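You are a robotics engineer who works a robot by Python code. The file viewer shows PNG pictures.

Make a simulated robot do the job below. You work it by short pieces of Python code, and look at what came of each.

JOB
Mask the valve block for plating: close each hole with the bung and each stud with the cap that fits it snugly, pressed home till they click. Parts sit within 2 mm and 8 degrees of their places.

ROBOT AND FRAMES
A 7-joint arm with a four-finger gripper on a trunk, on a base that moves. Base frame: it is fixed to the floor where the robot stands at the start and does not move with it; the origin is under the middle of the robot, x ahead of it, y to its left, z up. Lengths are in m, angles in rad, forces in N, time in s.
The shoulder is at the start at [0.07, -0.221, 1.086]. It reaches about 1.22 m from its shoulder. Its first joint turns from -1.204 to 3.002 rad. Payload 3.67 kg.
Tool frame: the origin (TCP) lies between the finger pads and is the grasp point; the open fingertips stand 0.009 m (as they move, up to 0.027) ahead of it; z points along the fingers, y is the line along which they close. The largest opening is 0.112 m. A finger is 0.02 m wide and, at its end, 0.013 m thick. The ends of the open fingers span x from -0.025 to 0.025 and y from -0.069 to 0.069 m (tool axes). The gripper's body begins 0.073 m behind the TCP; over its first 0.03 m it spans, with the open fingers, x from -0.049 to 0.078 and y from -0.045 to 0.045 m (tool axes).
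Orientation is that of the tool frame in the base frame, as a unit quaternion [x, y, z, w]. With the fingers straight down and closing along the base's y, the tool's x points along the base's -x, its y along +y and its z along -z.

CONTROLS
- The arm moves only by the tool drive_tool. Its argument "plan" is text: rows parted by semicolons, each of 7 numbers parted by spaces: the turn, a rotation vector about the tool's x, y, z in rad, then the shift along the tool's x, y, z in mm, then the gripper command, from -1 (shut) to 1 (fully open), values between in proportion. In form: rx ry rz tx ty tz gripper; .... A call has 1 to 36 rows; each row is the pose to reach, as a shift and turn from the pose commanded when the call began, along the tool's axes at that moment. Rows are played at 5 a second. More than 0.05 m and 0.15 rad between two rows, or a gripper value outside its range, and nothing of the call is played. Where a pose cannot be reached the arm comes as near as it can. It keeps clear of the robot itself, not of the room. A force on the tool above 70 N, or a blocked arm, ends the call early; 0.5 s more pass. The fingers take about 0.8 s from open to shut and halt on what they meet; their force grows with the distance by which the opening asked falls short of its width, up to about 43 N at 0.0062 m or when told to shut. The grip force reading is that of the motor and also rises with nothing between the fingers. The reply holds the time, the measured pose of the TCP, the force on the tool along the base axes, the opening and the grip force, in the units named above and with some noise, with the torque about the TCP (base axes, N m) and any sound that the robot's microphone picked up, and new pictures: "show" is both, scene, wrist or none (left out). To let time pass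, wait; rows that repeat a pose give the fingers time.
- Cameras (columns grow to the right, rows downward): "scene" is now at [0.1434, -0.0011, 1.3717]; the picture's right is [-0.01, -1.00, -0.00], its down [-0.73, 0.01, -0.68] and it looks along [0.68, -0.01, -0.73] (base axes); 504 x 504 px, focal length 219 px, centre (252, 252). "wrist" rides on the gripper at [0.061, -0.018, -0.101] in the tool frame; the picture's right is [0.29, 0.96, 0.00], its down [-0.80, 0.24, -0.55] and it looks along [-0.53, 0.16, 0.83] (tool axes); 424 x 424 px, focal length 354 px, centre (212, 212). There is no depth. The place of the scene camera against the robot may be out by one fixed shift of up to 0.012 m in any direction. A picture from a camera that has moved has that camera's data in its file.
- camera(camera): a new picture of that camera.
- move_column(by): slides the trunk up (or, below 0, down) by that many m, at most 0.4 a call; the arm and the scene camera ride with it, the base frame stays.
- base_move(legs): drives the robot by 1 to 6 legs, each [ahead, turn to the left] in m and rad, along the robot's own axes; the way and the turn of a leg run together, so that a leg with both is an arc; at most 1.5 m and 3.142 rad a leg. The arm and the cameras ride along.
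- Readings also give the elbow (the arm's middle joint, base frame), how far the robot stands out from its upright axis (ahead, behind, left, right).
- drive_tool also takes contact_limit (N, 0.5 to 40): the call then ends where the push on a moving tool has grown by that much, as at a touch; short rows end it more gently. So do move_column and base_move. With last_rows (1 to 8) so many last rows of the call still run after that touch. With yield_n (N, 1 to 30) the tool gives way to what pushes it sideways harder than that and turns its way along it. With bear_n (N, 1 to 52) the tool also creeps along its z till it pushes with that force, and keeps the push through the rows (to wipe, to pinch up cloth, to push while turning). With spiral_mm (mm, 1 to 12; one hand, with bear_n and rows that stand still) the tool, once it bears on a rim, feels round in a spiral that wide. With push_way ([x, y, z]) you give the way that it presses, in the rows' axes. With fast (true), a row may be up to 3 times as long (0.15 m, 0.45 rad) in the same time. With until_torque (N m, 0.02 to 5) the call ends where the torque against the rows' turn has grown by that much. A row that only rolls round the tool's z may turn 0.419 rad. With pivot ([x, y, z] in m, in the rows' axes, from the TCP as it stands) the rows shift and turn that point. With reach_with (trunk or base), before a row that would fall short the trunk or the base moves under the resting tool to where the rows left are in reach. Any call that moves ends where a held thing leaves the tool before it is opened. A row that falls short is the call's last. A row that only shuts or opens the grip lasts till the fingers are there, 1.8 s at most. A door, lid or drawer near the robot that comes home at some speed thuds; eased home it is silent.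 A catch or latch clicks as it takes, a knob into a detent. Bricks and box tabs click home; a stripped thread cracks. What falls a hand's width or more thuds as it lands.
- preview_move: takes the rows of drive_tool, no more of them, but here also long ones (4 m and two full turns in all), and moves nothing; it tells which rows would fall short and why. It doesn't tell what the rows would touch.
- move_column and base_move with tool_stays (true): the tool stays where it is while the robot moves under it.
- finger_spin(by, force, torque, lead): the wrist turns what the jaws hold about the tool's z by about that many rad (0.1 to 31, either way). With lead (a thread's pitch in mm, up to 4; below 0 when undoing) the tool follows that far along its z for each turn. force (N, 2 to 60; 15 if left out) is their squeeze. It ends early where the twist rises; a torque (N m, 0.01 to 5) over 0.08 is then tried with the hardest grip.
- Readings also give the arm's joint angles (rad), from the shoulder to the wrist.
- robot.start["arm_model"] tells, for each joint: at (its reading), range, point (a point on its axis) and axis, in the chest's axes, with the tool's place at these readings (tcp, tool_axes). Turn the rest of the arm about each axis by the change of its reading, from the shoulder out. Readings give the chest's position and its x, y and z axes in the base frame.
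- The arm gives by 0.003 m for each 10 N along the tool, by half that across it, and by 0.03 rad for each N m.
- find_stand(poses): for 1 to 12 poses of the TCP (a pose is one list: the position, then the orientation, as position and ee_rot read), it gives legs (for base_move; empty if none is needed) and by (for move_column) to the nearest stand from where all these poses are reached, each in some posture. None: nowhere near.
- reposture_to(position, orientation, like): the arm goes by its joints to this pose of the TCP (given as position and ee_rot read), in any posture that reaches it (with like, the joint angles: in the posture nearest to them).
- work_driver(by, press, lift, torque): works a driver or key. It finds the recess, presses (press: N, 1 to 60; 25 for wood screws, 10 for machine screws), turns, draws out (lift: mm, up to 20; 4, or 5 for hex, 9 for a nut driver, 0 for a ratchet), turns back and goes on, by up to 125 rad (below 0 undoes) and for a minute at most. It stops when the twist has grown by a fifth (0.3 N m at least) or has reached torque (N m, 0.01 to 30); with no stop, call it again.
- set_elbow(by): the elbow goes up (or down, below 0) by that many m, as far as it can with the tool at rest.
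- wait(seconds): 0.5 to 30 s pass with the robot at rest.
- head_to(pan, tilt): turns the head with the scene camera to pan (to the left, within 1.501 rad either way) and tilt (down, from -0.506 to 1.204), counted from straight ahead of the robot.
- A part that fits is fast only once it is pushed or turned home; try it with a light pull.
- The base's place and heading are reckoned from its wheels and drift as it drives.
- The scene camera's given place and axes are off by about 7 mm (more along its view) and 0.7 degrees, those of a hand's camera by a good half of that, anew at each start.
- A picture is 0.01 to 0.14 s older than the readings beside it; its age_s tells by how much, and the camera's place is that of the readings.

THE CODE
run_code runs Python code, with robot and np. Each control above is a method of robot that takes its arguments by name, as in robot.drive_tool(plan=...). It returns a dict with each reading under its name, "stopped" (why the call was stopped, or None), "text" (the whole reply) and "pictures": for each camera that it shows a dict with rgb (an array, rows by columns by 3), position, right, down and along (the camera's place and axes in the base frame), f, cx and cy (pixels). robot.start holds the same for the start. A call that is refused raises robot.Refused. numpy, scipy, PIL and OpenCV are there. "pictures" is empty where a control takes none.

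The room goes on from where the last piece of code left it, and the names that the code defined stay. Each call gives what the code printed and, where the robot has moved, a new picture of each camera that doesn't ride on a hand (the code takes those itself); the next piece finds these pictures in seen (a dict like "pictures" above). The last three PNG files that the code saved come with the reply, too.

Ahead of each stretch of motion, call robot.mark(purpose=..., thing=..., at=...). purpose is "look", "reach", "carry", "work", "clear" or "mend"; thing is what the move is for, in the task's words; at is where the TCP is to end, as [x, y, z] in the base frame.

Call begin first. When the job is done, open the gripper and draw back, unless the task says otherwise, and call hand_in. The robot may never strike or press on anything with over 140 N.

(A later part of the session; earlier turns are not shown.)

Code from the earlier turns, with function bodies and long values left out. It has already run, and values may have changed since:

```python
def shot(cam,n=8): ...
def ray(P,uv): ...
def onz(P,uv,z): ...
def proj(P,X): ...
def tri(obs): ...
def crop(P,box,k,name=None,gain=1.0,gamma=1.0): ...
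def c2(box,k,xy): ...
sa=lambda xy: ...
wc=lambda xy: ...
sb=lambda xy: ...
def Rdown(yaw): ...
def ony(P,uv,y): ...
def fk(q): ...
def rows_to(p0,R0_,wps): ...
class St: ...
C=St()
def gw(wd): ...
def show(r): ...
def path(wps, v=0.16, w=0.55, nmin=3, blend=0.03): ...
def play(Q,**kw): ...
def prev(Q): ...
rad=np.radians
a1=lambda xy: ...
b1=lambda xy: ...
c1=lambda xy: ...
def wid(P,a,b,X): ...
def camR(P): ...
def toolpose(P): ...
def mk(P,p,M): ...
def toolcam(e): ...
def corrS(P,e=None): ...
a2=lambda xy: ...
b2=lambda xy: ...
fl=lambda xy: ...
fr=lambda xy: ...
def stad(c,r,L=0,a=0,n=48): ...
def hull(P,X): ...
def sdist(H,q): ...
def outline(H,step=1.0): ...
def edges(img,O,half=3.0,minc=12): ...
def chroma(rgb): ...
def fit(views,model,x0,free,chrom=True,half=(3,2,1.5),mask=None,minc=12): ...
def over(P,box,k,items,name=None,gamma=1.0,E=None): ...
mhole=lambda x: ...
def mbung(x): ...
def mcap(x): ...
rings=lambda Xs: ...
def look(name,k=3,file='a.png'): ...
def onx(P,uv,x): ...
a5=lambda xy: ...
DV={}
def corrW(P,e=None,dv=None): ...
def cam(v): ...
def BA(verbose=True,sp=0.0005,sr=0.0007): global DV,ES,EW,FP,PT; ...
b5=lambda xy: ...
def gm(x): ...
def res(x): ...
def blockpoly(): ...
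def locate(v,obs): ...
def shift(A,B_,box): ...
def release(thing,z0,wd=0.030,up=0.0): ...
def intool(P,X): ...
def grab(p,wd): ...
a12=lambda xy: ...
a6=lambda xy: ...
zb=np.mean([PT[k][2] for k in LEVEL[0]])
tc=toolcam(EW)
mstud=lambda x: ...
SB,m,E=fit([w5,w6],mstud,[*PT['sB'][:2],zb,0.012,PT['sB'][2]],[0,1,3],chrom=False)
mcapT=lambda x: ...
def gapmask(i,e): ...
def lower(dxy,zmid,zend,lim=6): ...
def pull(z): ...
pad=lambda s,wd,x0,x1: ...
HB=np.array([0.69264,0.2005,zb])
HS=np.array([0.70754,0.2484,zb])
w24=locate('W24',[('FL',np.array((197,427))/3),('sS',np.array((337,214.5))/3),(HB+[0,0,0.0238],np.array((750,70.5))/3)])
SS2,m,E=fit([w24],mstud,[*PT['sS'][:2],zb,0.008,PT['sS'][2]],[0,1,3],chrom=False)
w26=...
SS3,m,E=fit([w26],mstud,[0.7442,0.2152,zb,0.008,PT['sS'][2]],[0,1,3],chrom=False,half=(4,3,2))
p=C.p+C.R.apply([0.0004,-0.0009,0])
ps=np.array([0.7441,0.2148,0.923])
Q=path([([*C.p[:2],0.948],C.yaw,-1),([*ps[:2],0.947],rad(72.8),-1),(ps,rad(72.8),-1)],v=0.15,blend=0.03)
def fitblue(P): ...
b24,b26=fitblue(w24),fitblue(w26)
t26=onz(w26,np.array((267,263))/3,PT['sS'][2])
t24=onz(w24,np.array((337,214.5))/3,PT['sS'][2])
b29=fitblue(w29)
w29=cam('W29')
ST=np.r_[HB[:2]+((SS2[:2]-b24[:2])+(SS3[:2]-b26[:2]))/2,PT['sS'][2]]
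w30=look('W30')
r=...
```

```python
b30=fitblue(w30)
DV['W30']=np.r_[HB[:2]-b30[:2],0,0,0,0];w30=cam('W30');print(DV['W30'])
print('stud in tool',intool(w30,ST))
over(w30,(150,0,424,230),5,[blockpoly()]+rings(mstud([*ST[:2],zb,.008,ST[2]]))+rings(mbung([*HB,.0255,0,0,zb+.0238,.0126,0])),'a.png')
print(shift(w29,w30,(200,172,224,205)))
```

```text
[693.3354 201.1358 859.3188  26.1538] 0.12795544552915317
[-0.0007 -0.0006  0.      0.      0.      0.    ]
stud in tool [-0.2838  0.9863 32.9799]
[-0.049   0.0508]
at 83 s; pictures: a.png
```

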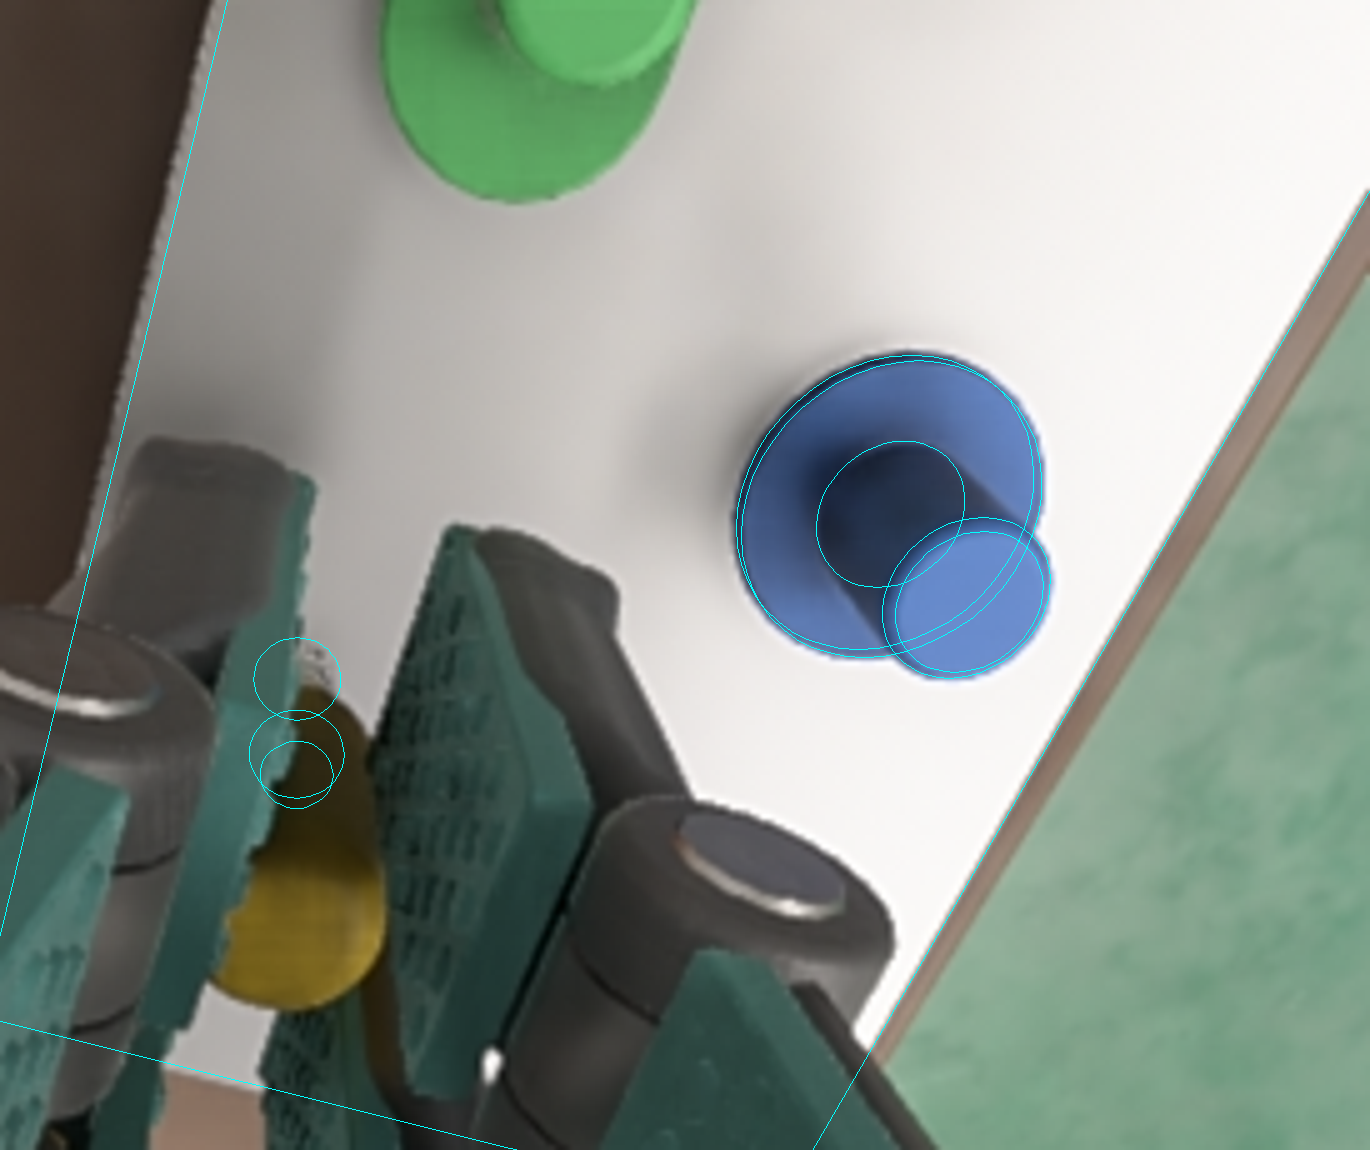

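```python
r=lower((0.3,0.9),0.912,0.891,lim=8)
if r['position'][2]<0.902:
    robot.mark(purpose="work",thing="yellow cap",at=[float(C.p[0]),float(C.p[1]),0.893])
    r=play(path([([*C.p[:2],0.882],C.yaw,-1)],v=0.015),contact_limit=28)
w31=look('W31')
if 'snap' in r['text'] and not r['stopped']:
    F=r['wrist_force'][2]
    r=pull(C.p[2]+(F+6)/2200)
    w32=look('W32');print(shift(w31,w32,(300,70,390,170)),shift(w31,w32,(215,5,300,55)),shift(w31,w32,(200,172,224,205)))
```

```text
time: 85.1
position: [0.745, 0.2157, 0.8956]
ee_rot: [-0.595, 0.804, 0.002, 0.0]
wrist_force: [0.1, 1.9, 2.0]
torque: [0.01, -0.01, -0.03]
width: 0.0104
grasp_force: 42.8
joint angles: [2.168, -0.122, 0.799, 1.428, -0.7, -0.997, -0.248]
elbow: [0.5067, -0.1297, 1.3512]
joints allow a turn about the tool's z of: [1.396, -2.967]
chest position: [-0.0004, -0.0012, 1.0845]
stopped in row 9: the force on the tool changed by as much as was asked; the commanded pose now lies on the row's line, as far along as the tool got
cmd [0.7446 0.2147 0.891 ] 72.8 stopped stopped in row 9: the force on the tool changed by as much as was asked; the commanded pose now lies on the row's line, as far along as the tool got rot err [0.0032 0.0024 0.0036]
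time: 87.0
position: [0.7436, 0.2152, 0.8934]
ee_rot: [-0.595, 0.804, 0.001, 0.001]
wrist_force: [-2.8, -0.1, 28.1]
torque: [-0.15, 0.12, 0.02]
width: 0.0104
grasp_force: 43.0
joint angles: [2.164, -0.126, 0.794, 1.424, -0.7, -0.995, -0.248]
elbow: [0.5095, -0.1324, 1.3541]
joints allow a turn about the tool's z of: [1.396, -2.967]
chest position: [-0.0011, -0.0018, 1.0865]
heard: snap
cmd [0.7446 0.2147 0.882 ] 72.8 stopped None rot err [ 0.0028 -0.0004  0.0036]
tool [0.7442 0.2154 0.8934] minus cmd [-0.361   0.7208 11.4195] rot [ 1.8574 -2.0071  3.8028]
time: 88.7
position: [0.7437, 0.2152, 0.8935]
ee_rot: [-0.596, 0.803, 0.0, 0.0]
wrist_force: [-2.0, 1.1, -5.3]
mean force: [-1.08, 1.15, -4.4]
torque: [-0.03, -0.08, 0.04]
width: 0.0104
grasp_force: 43.0
joint angles: [2.171, -0.126, 0.794, 1.429, -0.696, -0.993, -0.248]
elbow: [0.5048, -0.1295, 1.3547]
joints allow a turn about the tool's z of: [1.396, -2.967]
chest position: [0.0006, 0.0005, 1.0854]
cmd [0.7446 0.2147 0.8975] 72.8 stopped None rot err [0.     0.     0.0064]
tool [0.7443 0.2154 0.8934] minus cmd [-0.3125  0.731  -4.101 ] rot [-0.0262 -1.3804  5.1958]
[0.0155 0.0817] [ 0.1641 -0.0228] [ 0.0717 -0.0732]
at 89 s; pictures: scene, a.png
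```

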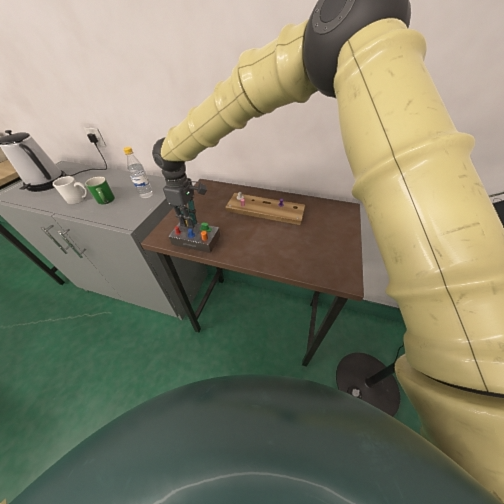

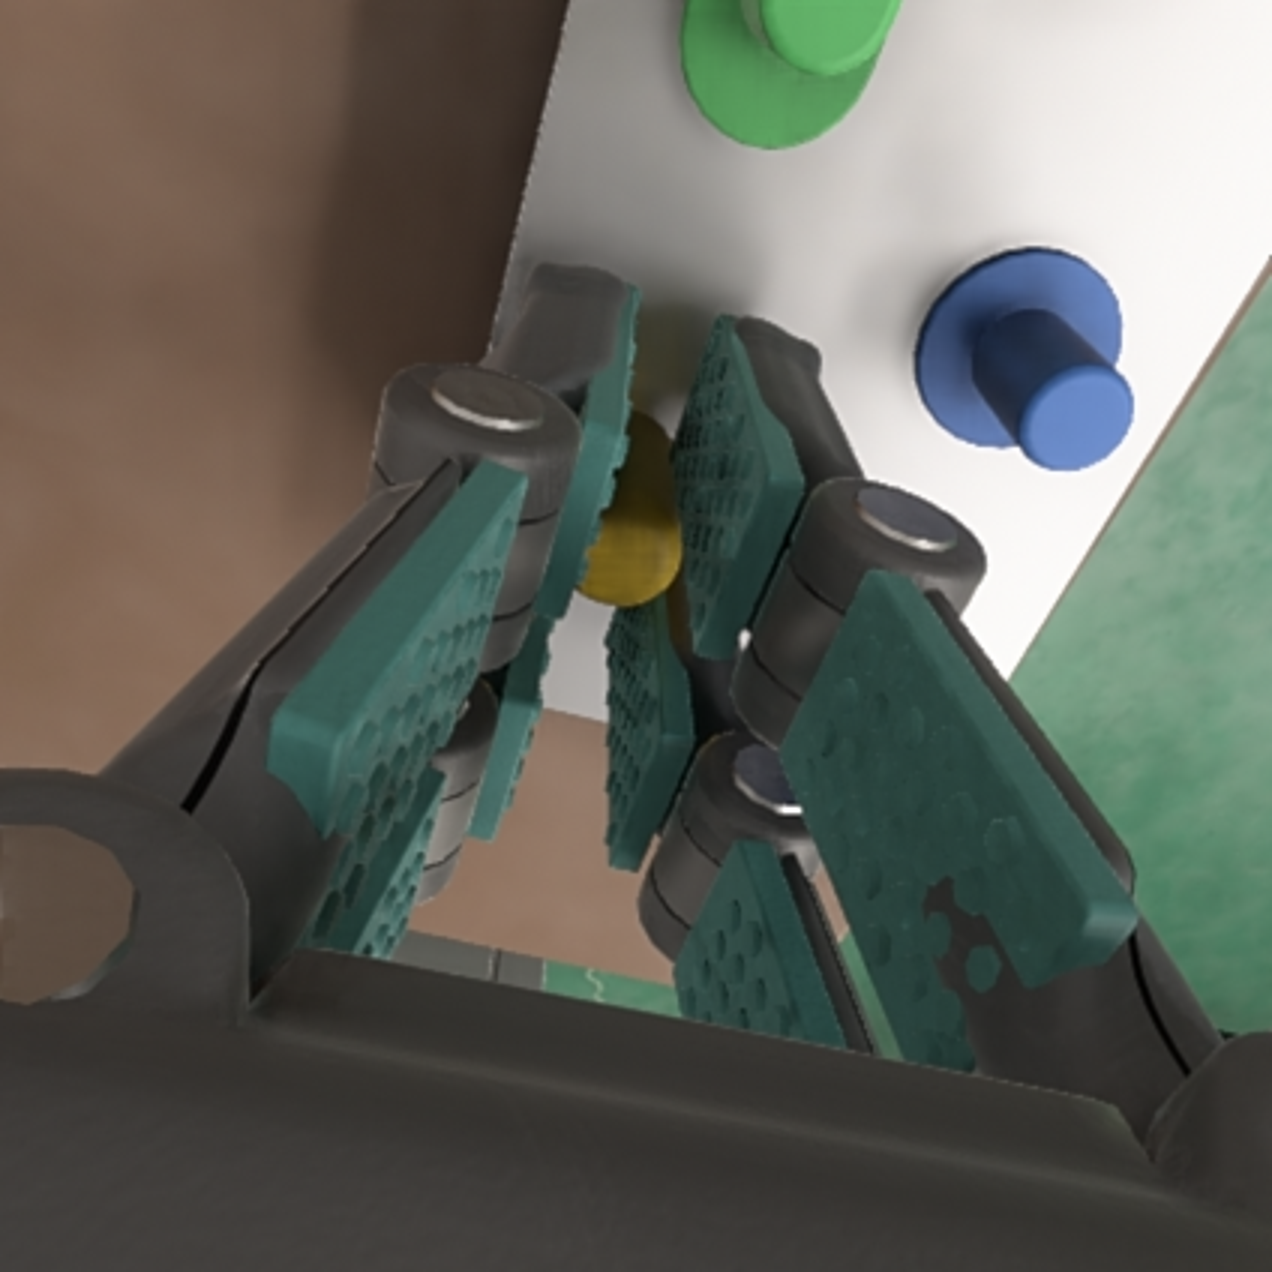

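```python
r=release("yellow cap",0.896,wd=0.027)
assert r['width']>0.022
robot.mark(purpose="clear",thing="valve block",at=[0.695,0.12,1.0])
Q=path([([*C.p[:2],0.965],C.yaw,gw(.027)),([0.695,0.12,1.0],C.yaw,1.0)],v=0.15,blend=0.025)
r=play(Q)
w33=look('W33')
S1=shot('scene',8);crop(S1,(150,175,320,265),8,'b.png')
mods={'blue':(mbung,[*HB,.0257,0,0,zb+.0238,.0126,0]),'red':(mbung,[*HS,.0194,0,0,zb+.0238,.0126,0]),'green':(mbung,[0.722,0.1541,zb,.0214,.0218,rad(72.8),zb+.0238,.0126,.011]),
'orange':(mcap,[*SB[:2],zb,.0184,zb+.0277]),'yellow':(mcap,[*ST[:2],zb,.0144,zb+.0277])}
it=[]
for k,(f,x0) in mods.items():
    x,m,E=fit([w33],f,x0,[0,1],half=(4,3,2));print(k,(x[:2]-x0[:2])*1000,m);it+=rings(f(np.array(x0)))
over(w33,(100,70,320,300),6,it+[blockpoly()],'c.png')
```

```text
time: 89.4
position: [0.7453, 0.2155, 0.8953]
ee_rot: [-0.595, 0.804, 0.0, 0.0]
wrist_force: [1.2, 0.2, 0.3]
torque: [-0.01, -0.02, 0.02]
width: 0.027
grasp_force: 0.0
joint angles: [2.171, -0.126, 0.794, 1.428, -0.696, -0.995, -0.25]
elbow: [0.5048, -0.1295, 1.3547]
joints allow a turn about the tool's z of: [1.396, -2.967]
chest position: [0.0005, 0.0004, 1.0855]
cmd [0.7446 0.2147 0.896 ] 72.8 stopped None rot err [0.     0.     0.0036]
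time: 91.6
position: [0.6953, 0.1195, 1.0014]
ee_rot: [-0.593, 0.806, 0.001, 0.003]
wrist_force: [-0.1, -0.3, 0.2]
torque: [0.03, 0.01, 0.0]
width: 0.1116
grasp_force: 0.0
joint angles: [2.37, 0.072, 0.819, 1.674, -0.686, -1.031, -0.251]
elbow: [0.4522, -0.2312, 1.4422]
joints allow a turn about the tool's z of: [1.92, -2.967]
chest position: [0.0001, -0.0002, 1.0859]
cmd [0.695 0.12  1.   ] 72.8 stopped None rot err [ 0.0052 -0.0036 -0.002 ]
tool [0.6936 0.1205 1.0004] minus cmd [-1.4445  0.4943  0.3616] rot [ 4.0782 -1.5318 -0.694 ]
blue [-1.2104  1.8296] 0.18019081087365407
red [-1.3665  2.196 ] 0.24190493258257106
green [-0.629   1.6364] 0.17073110729501906
orange [-1.0645  1.2132] 0.1280330759560684
yellow [-1.0404  2.0811] 0.27017499780449583
at 92 s; pictures: scene, a.png, b.png, c.png
```

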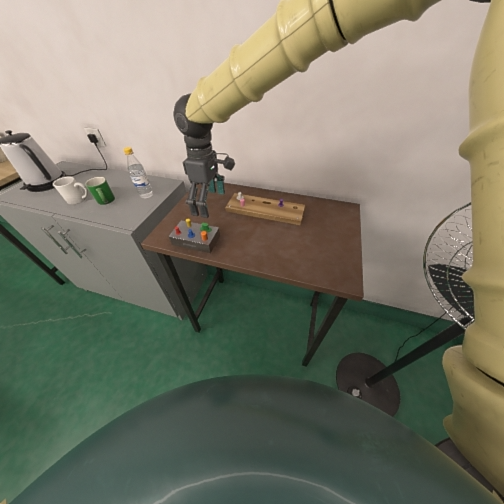

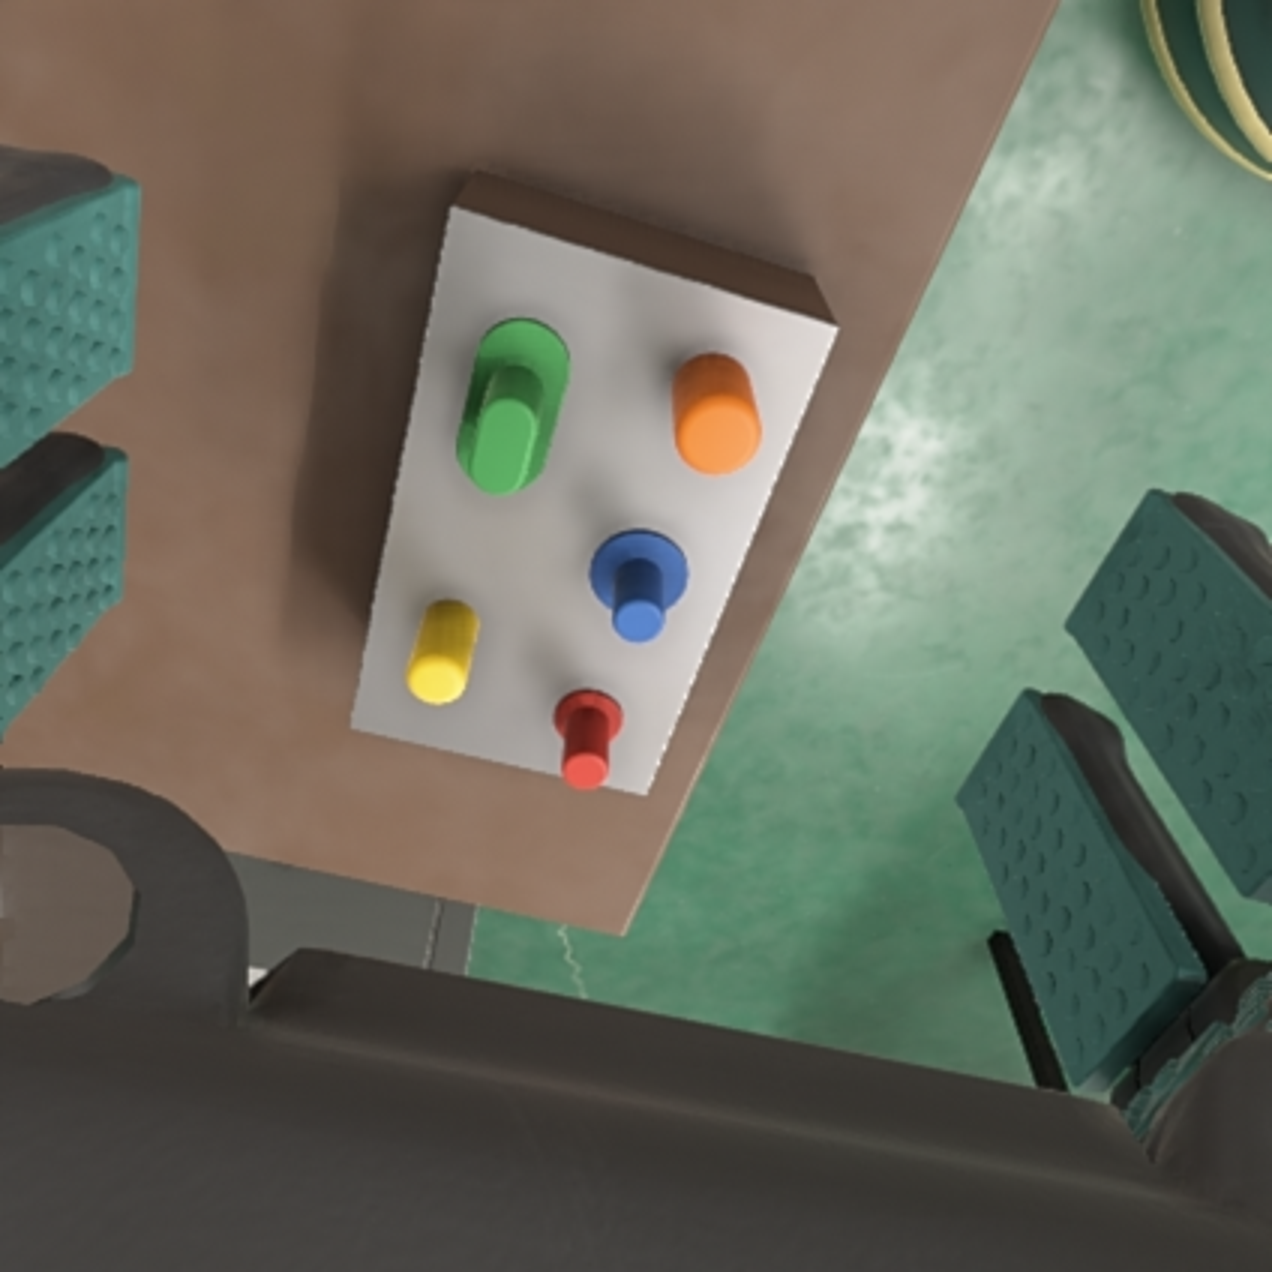

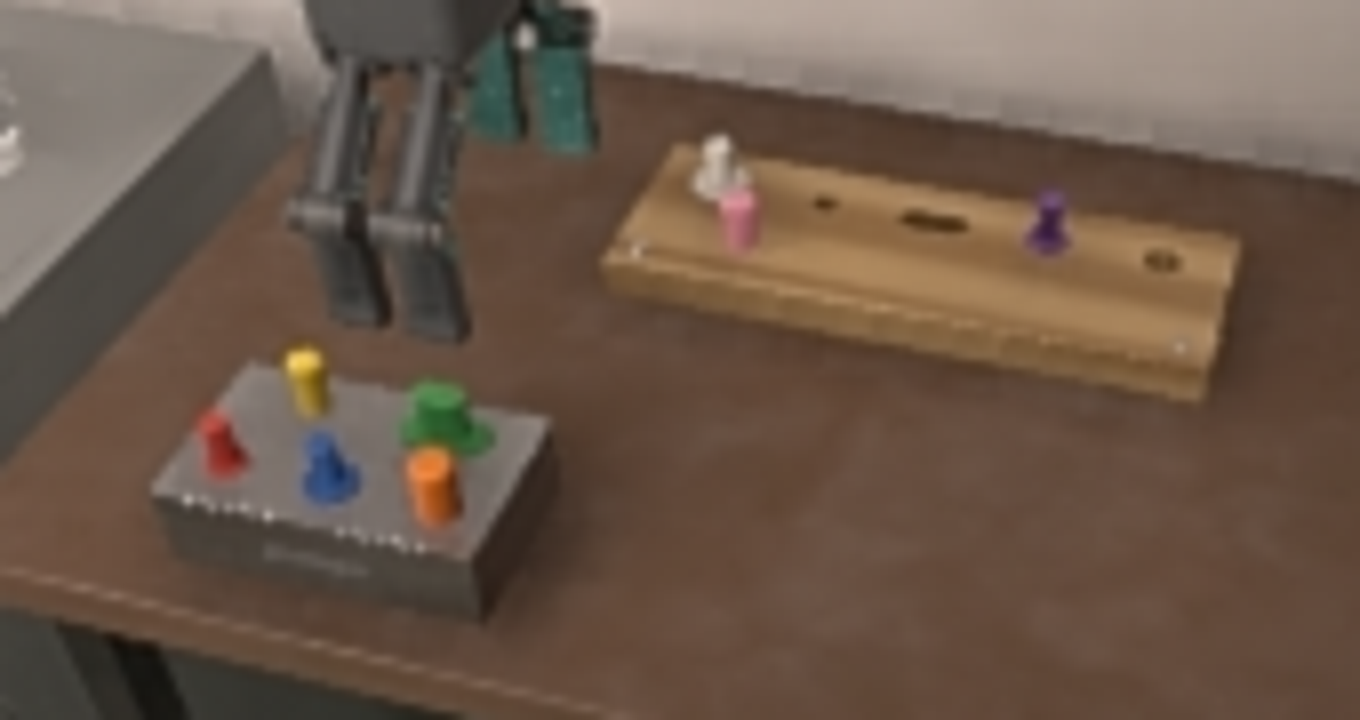

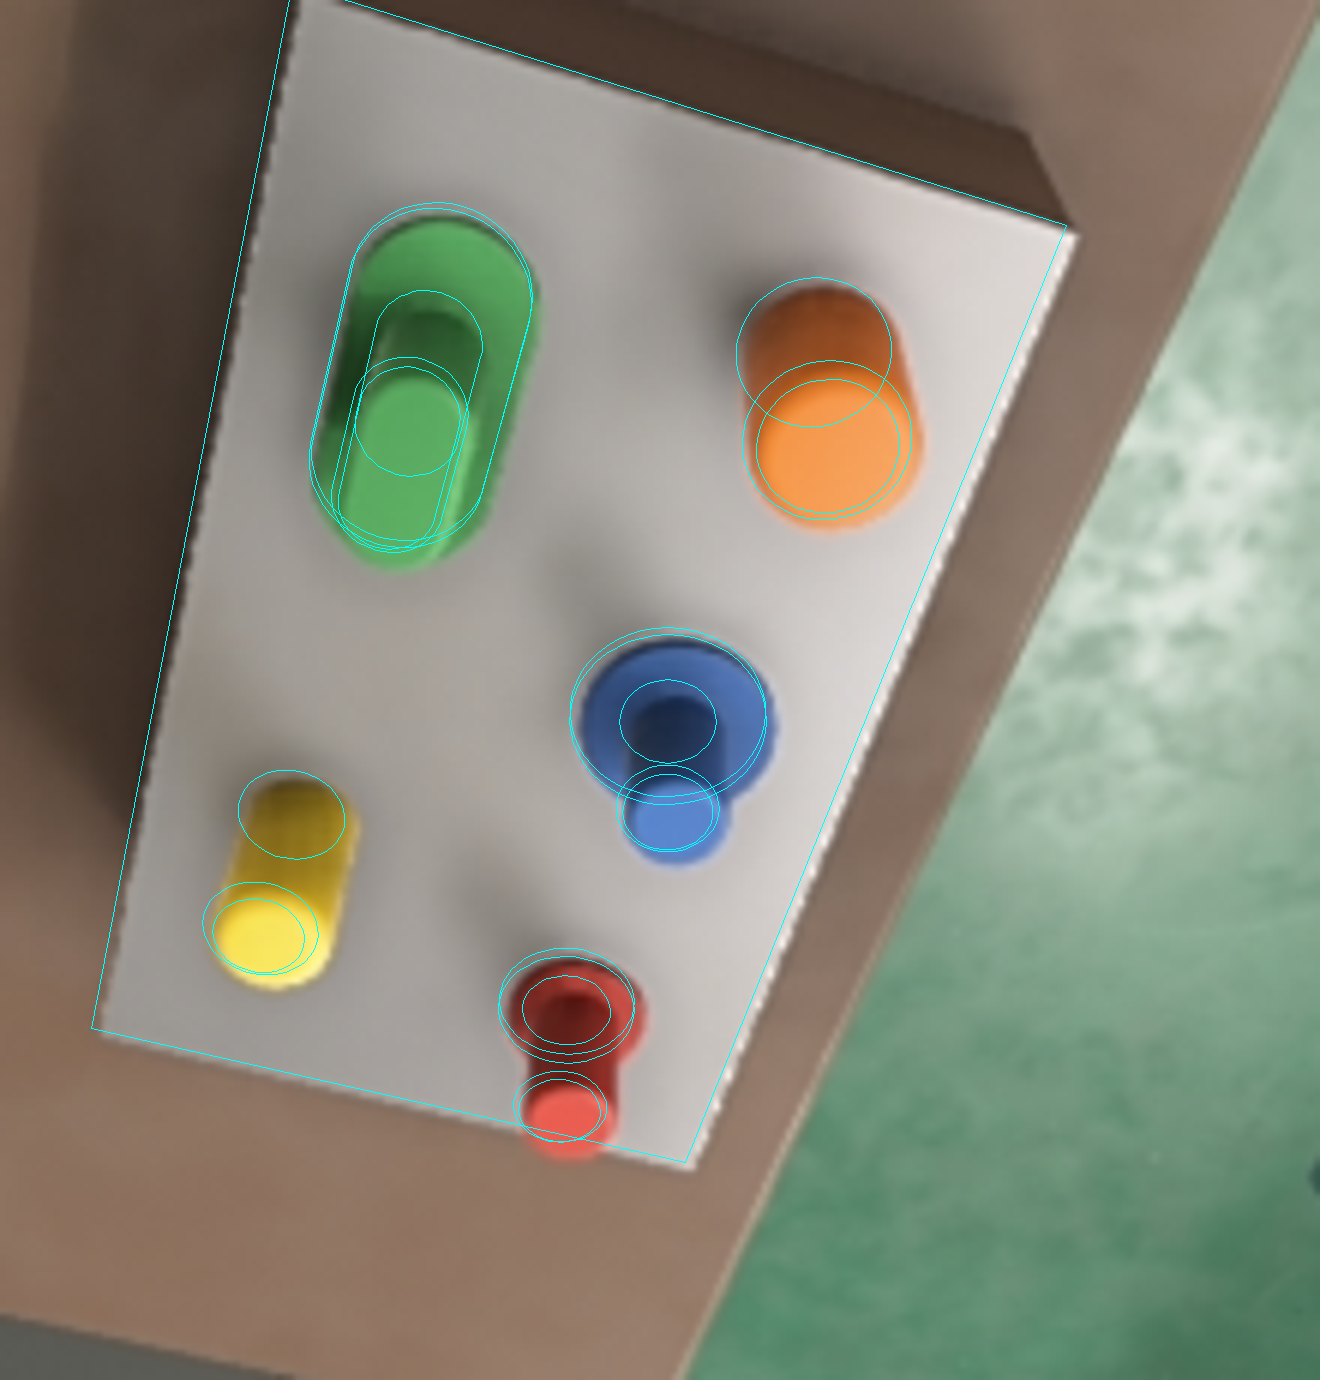

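Request:
hand_in()

```text
Handed in.
```

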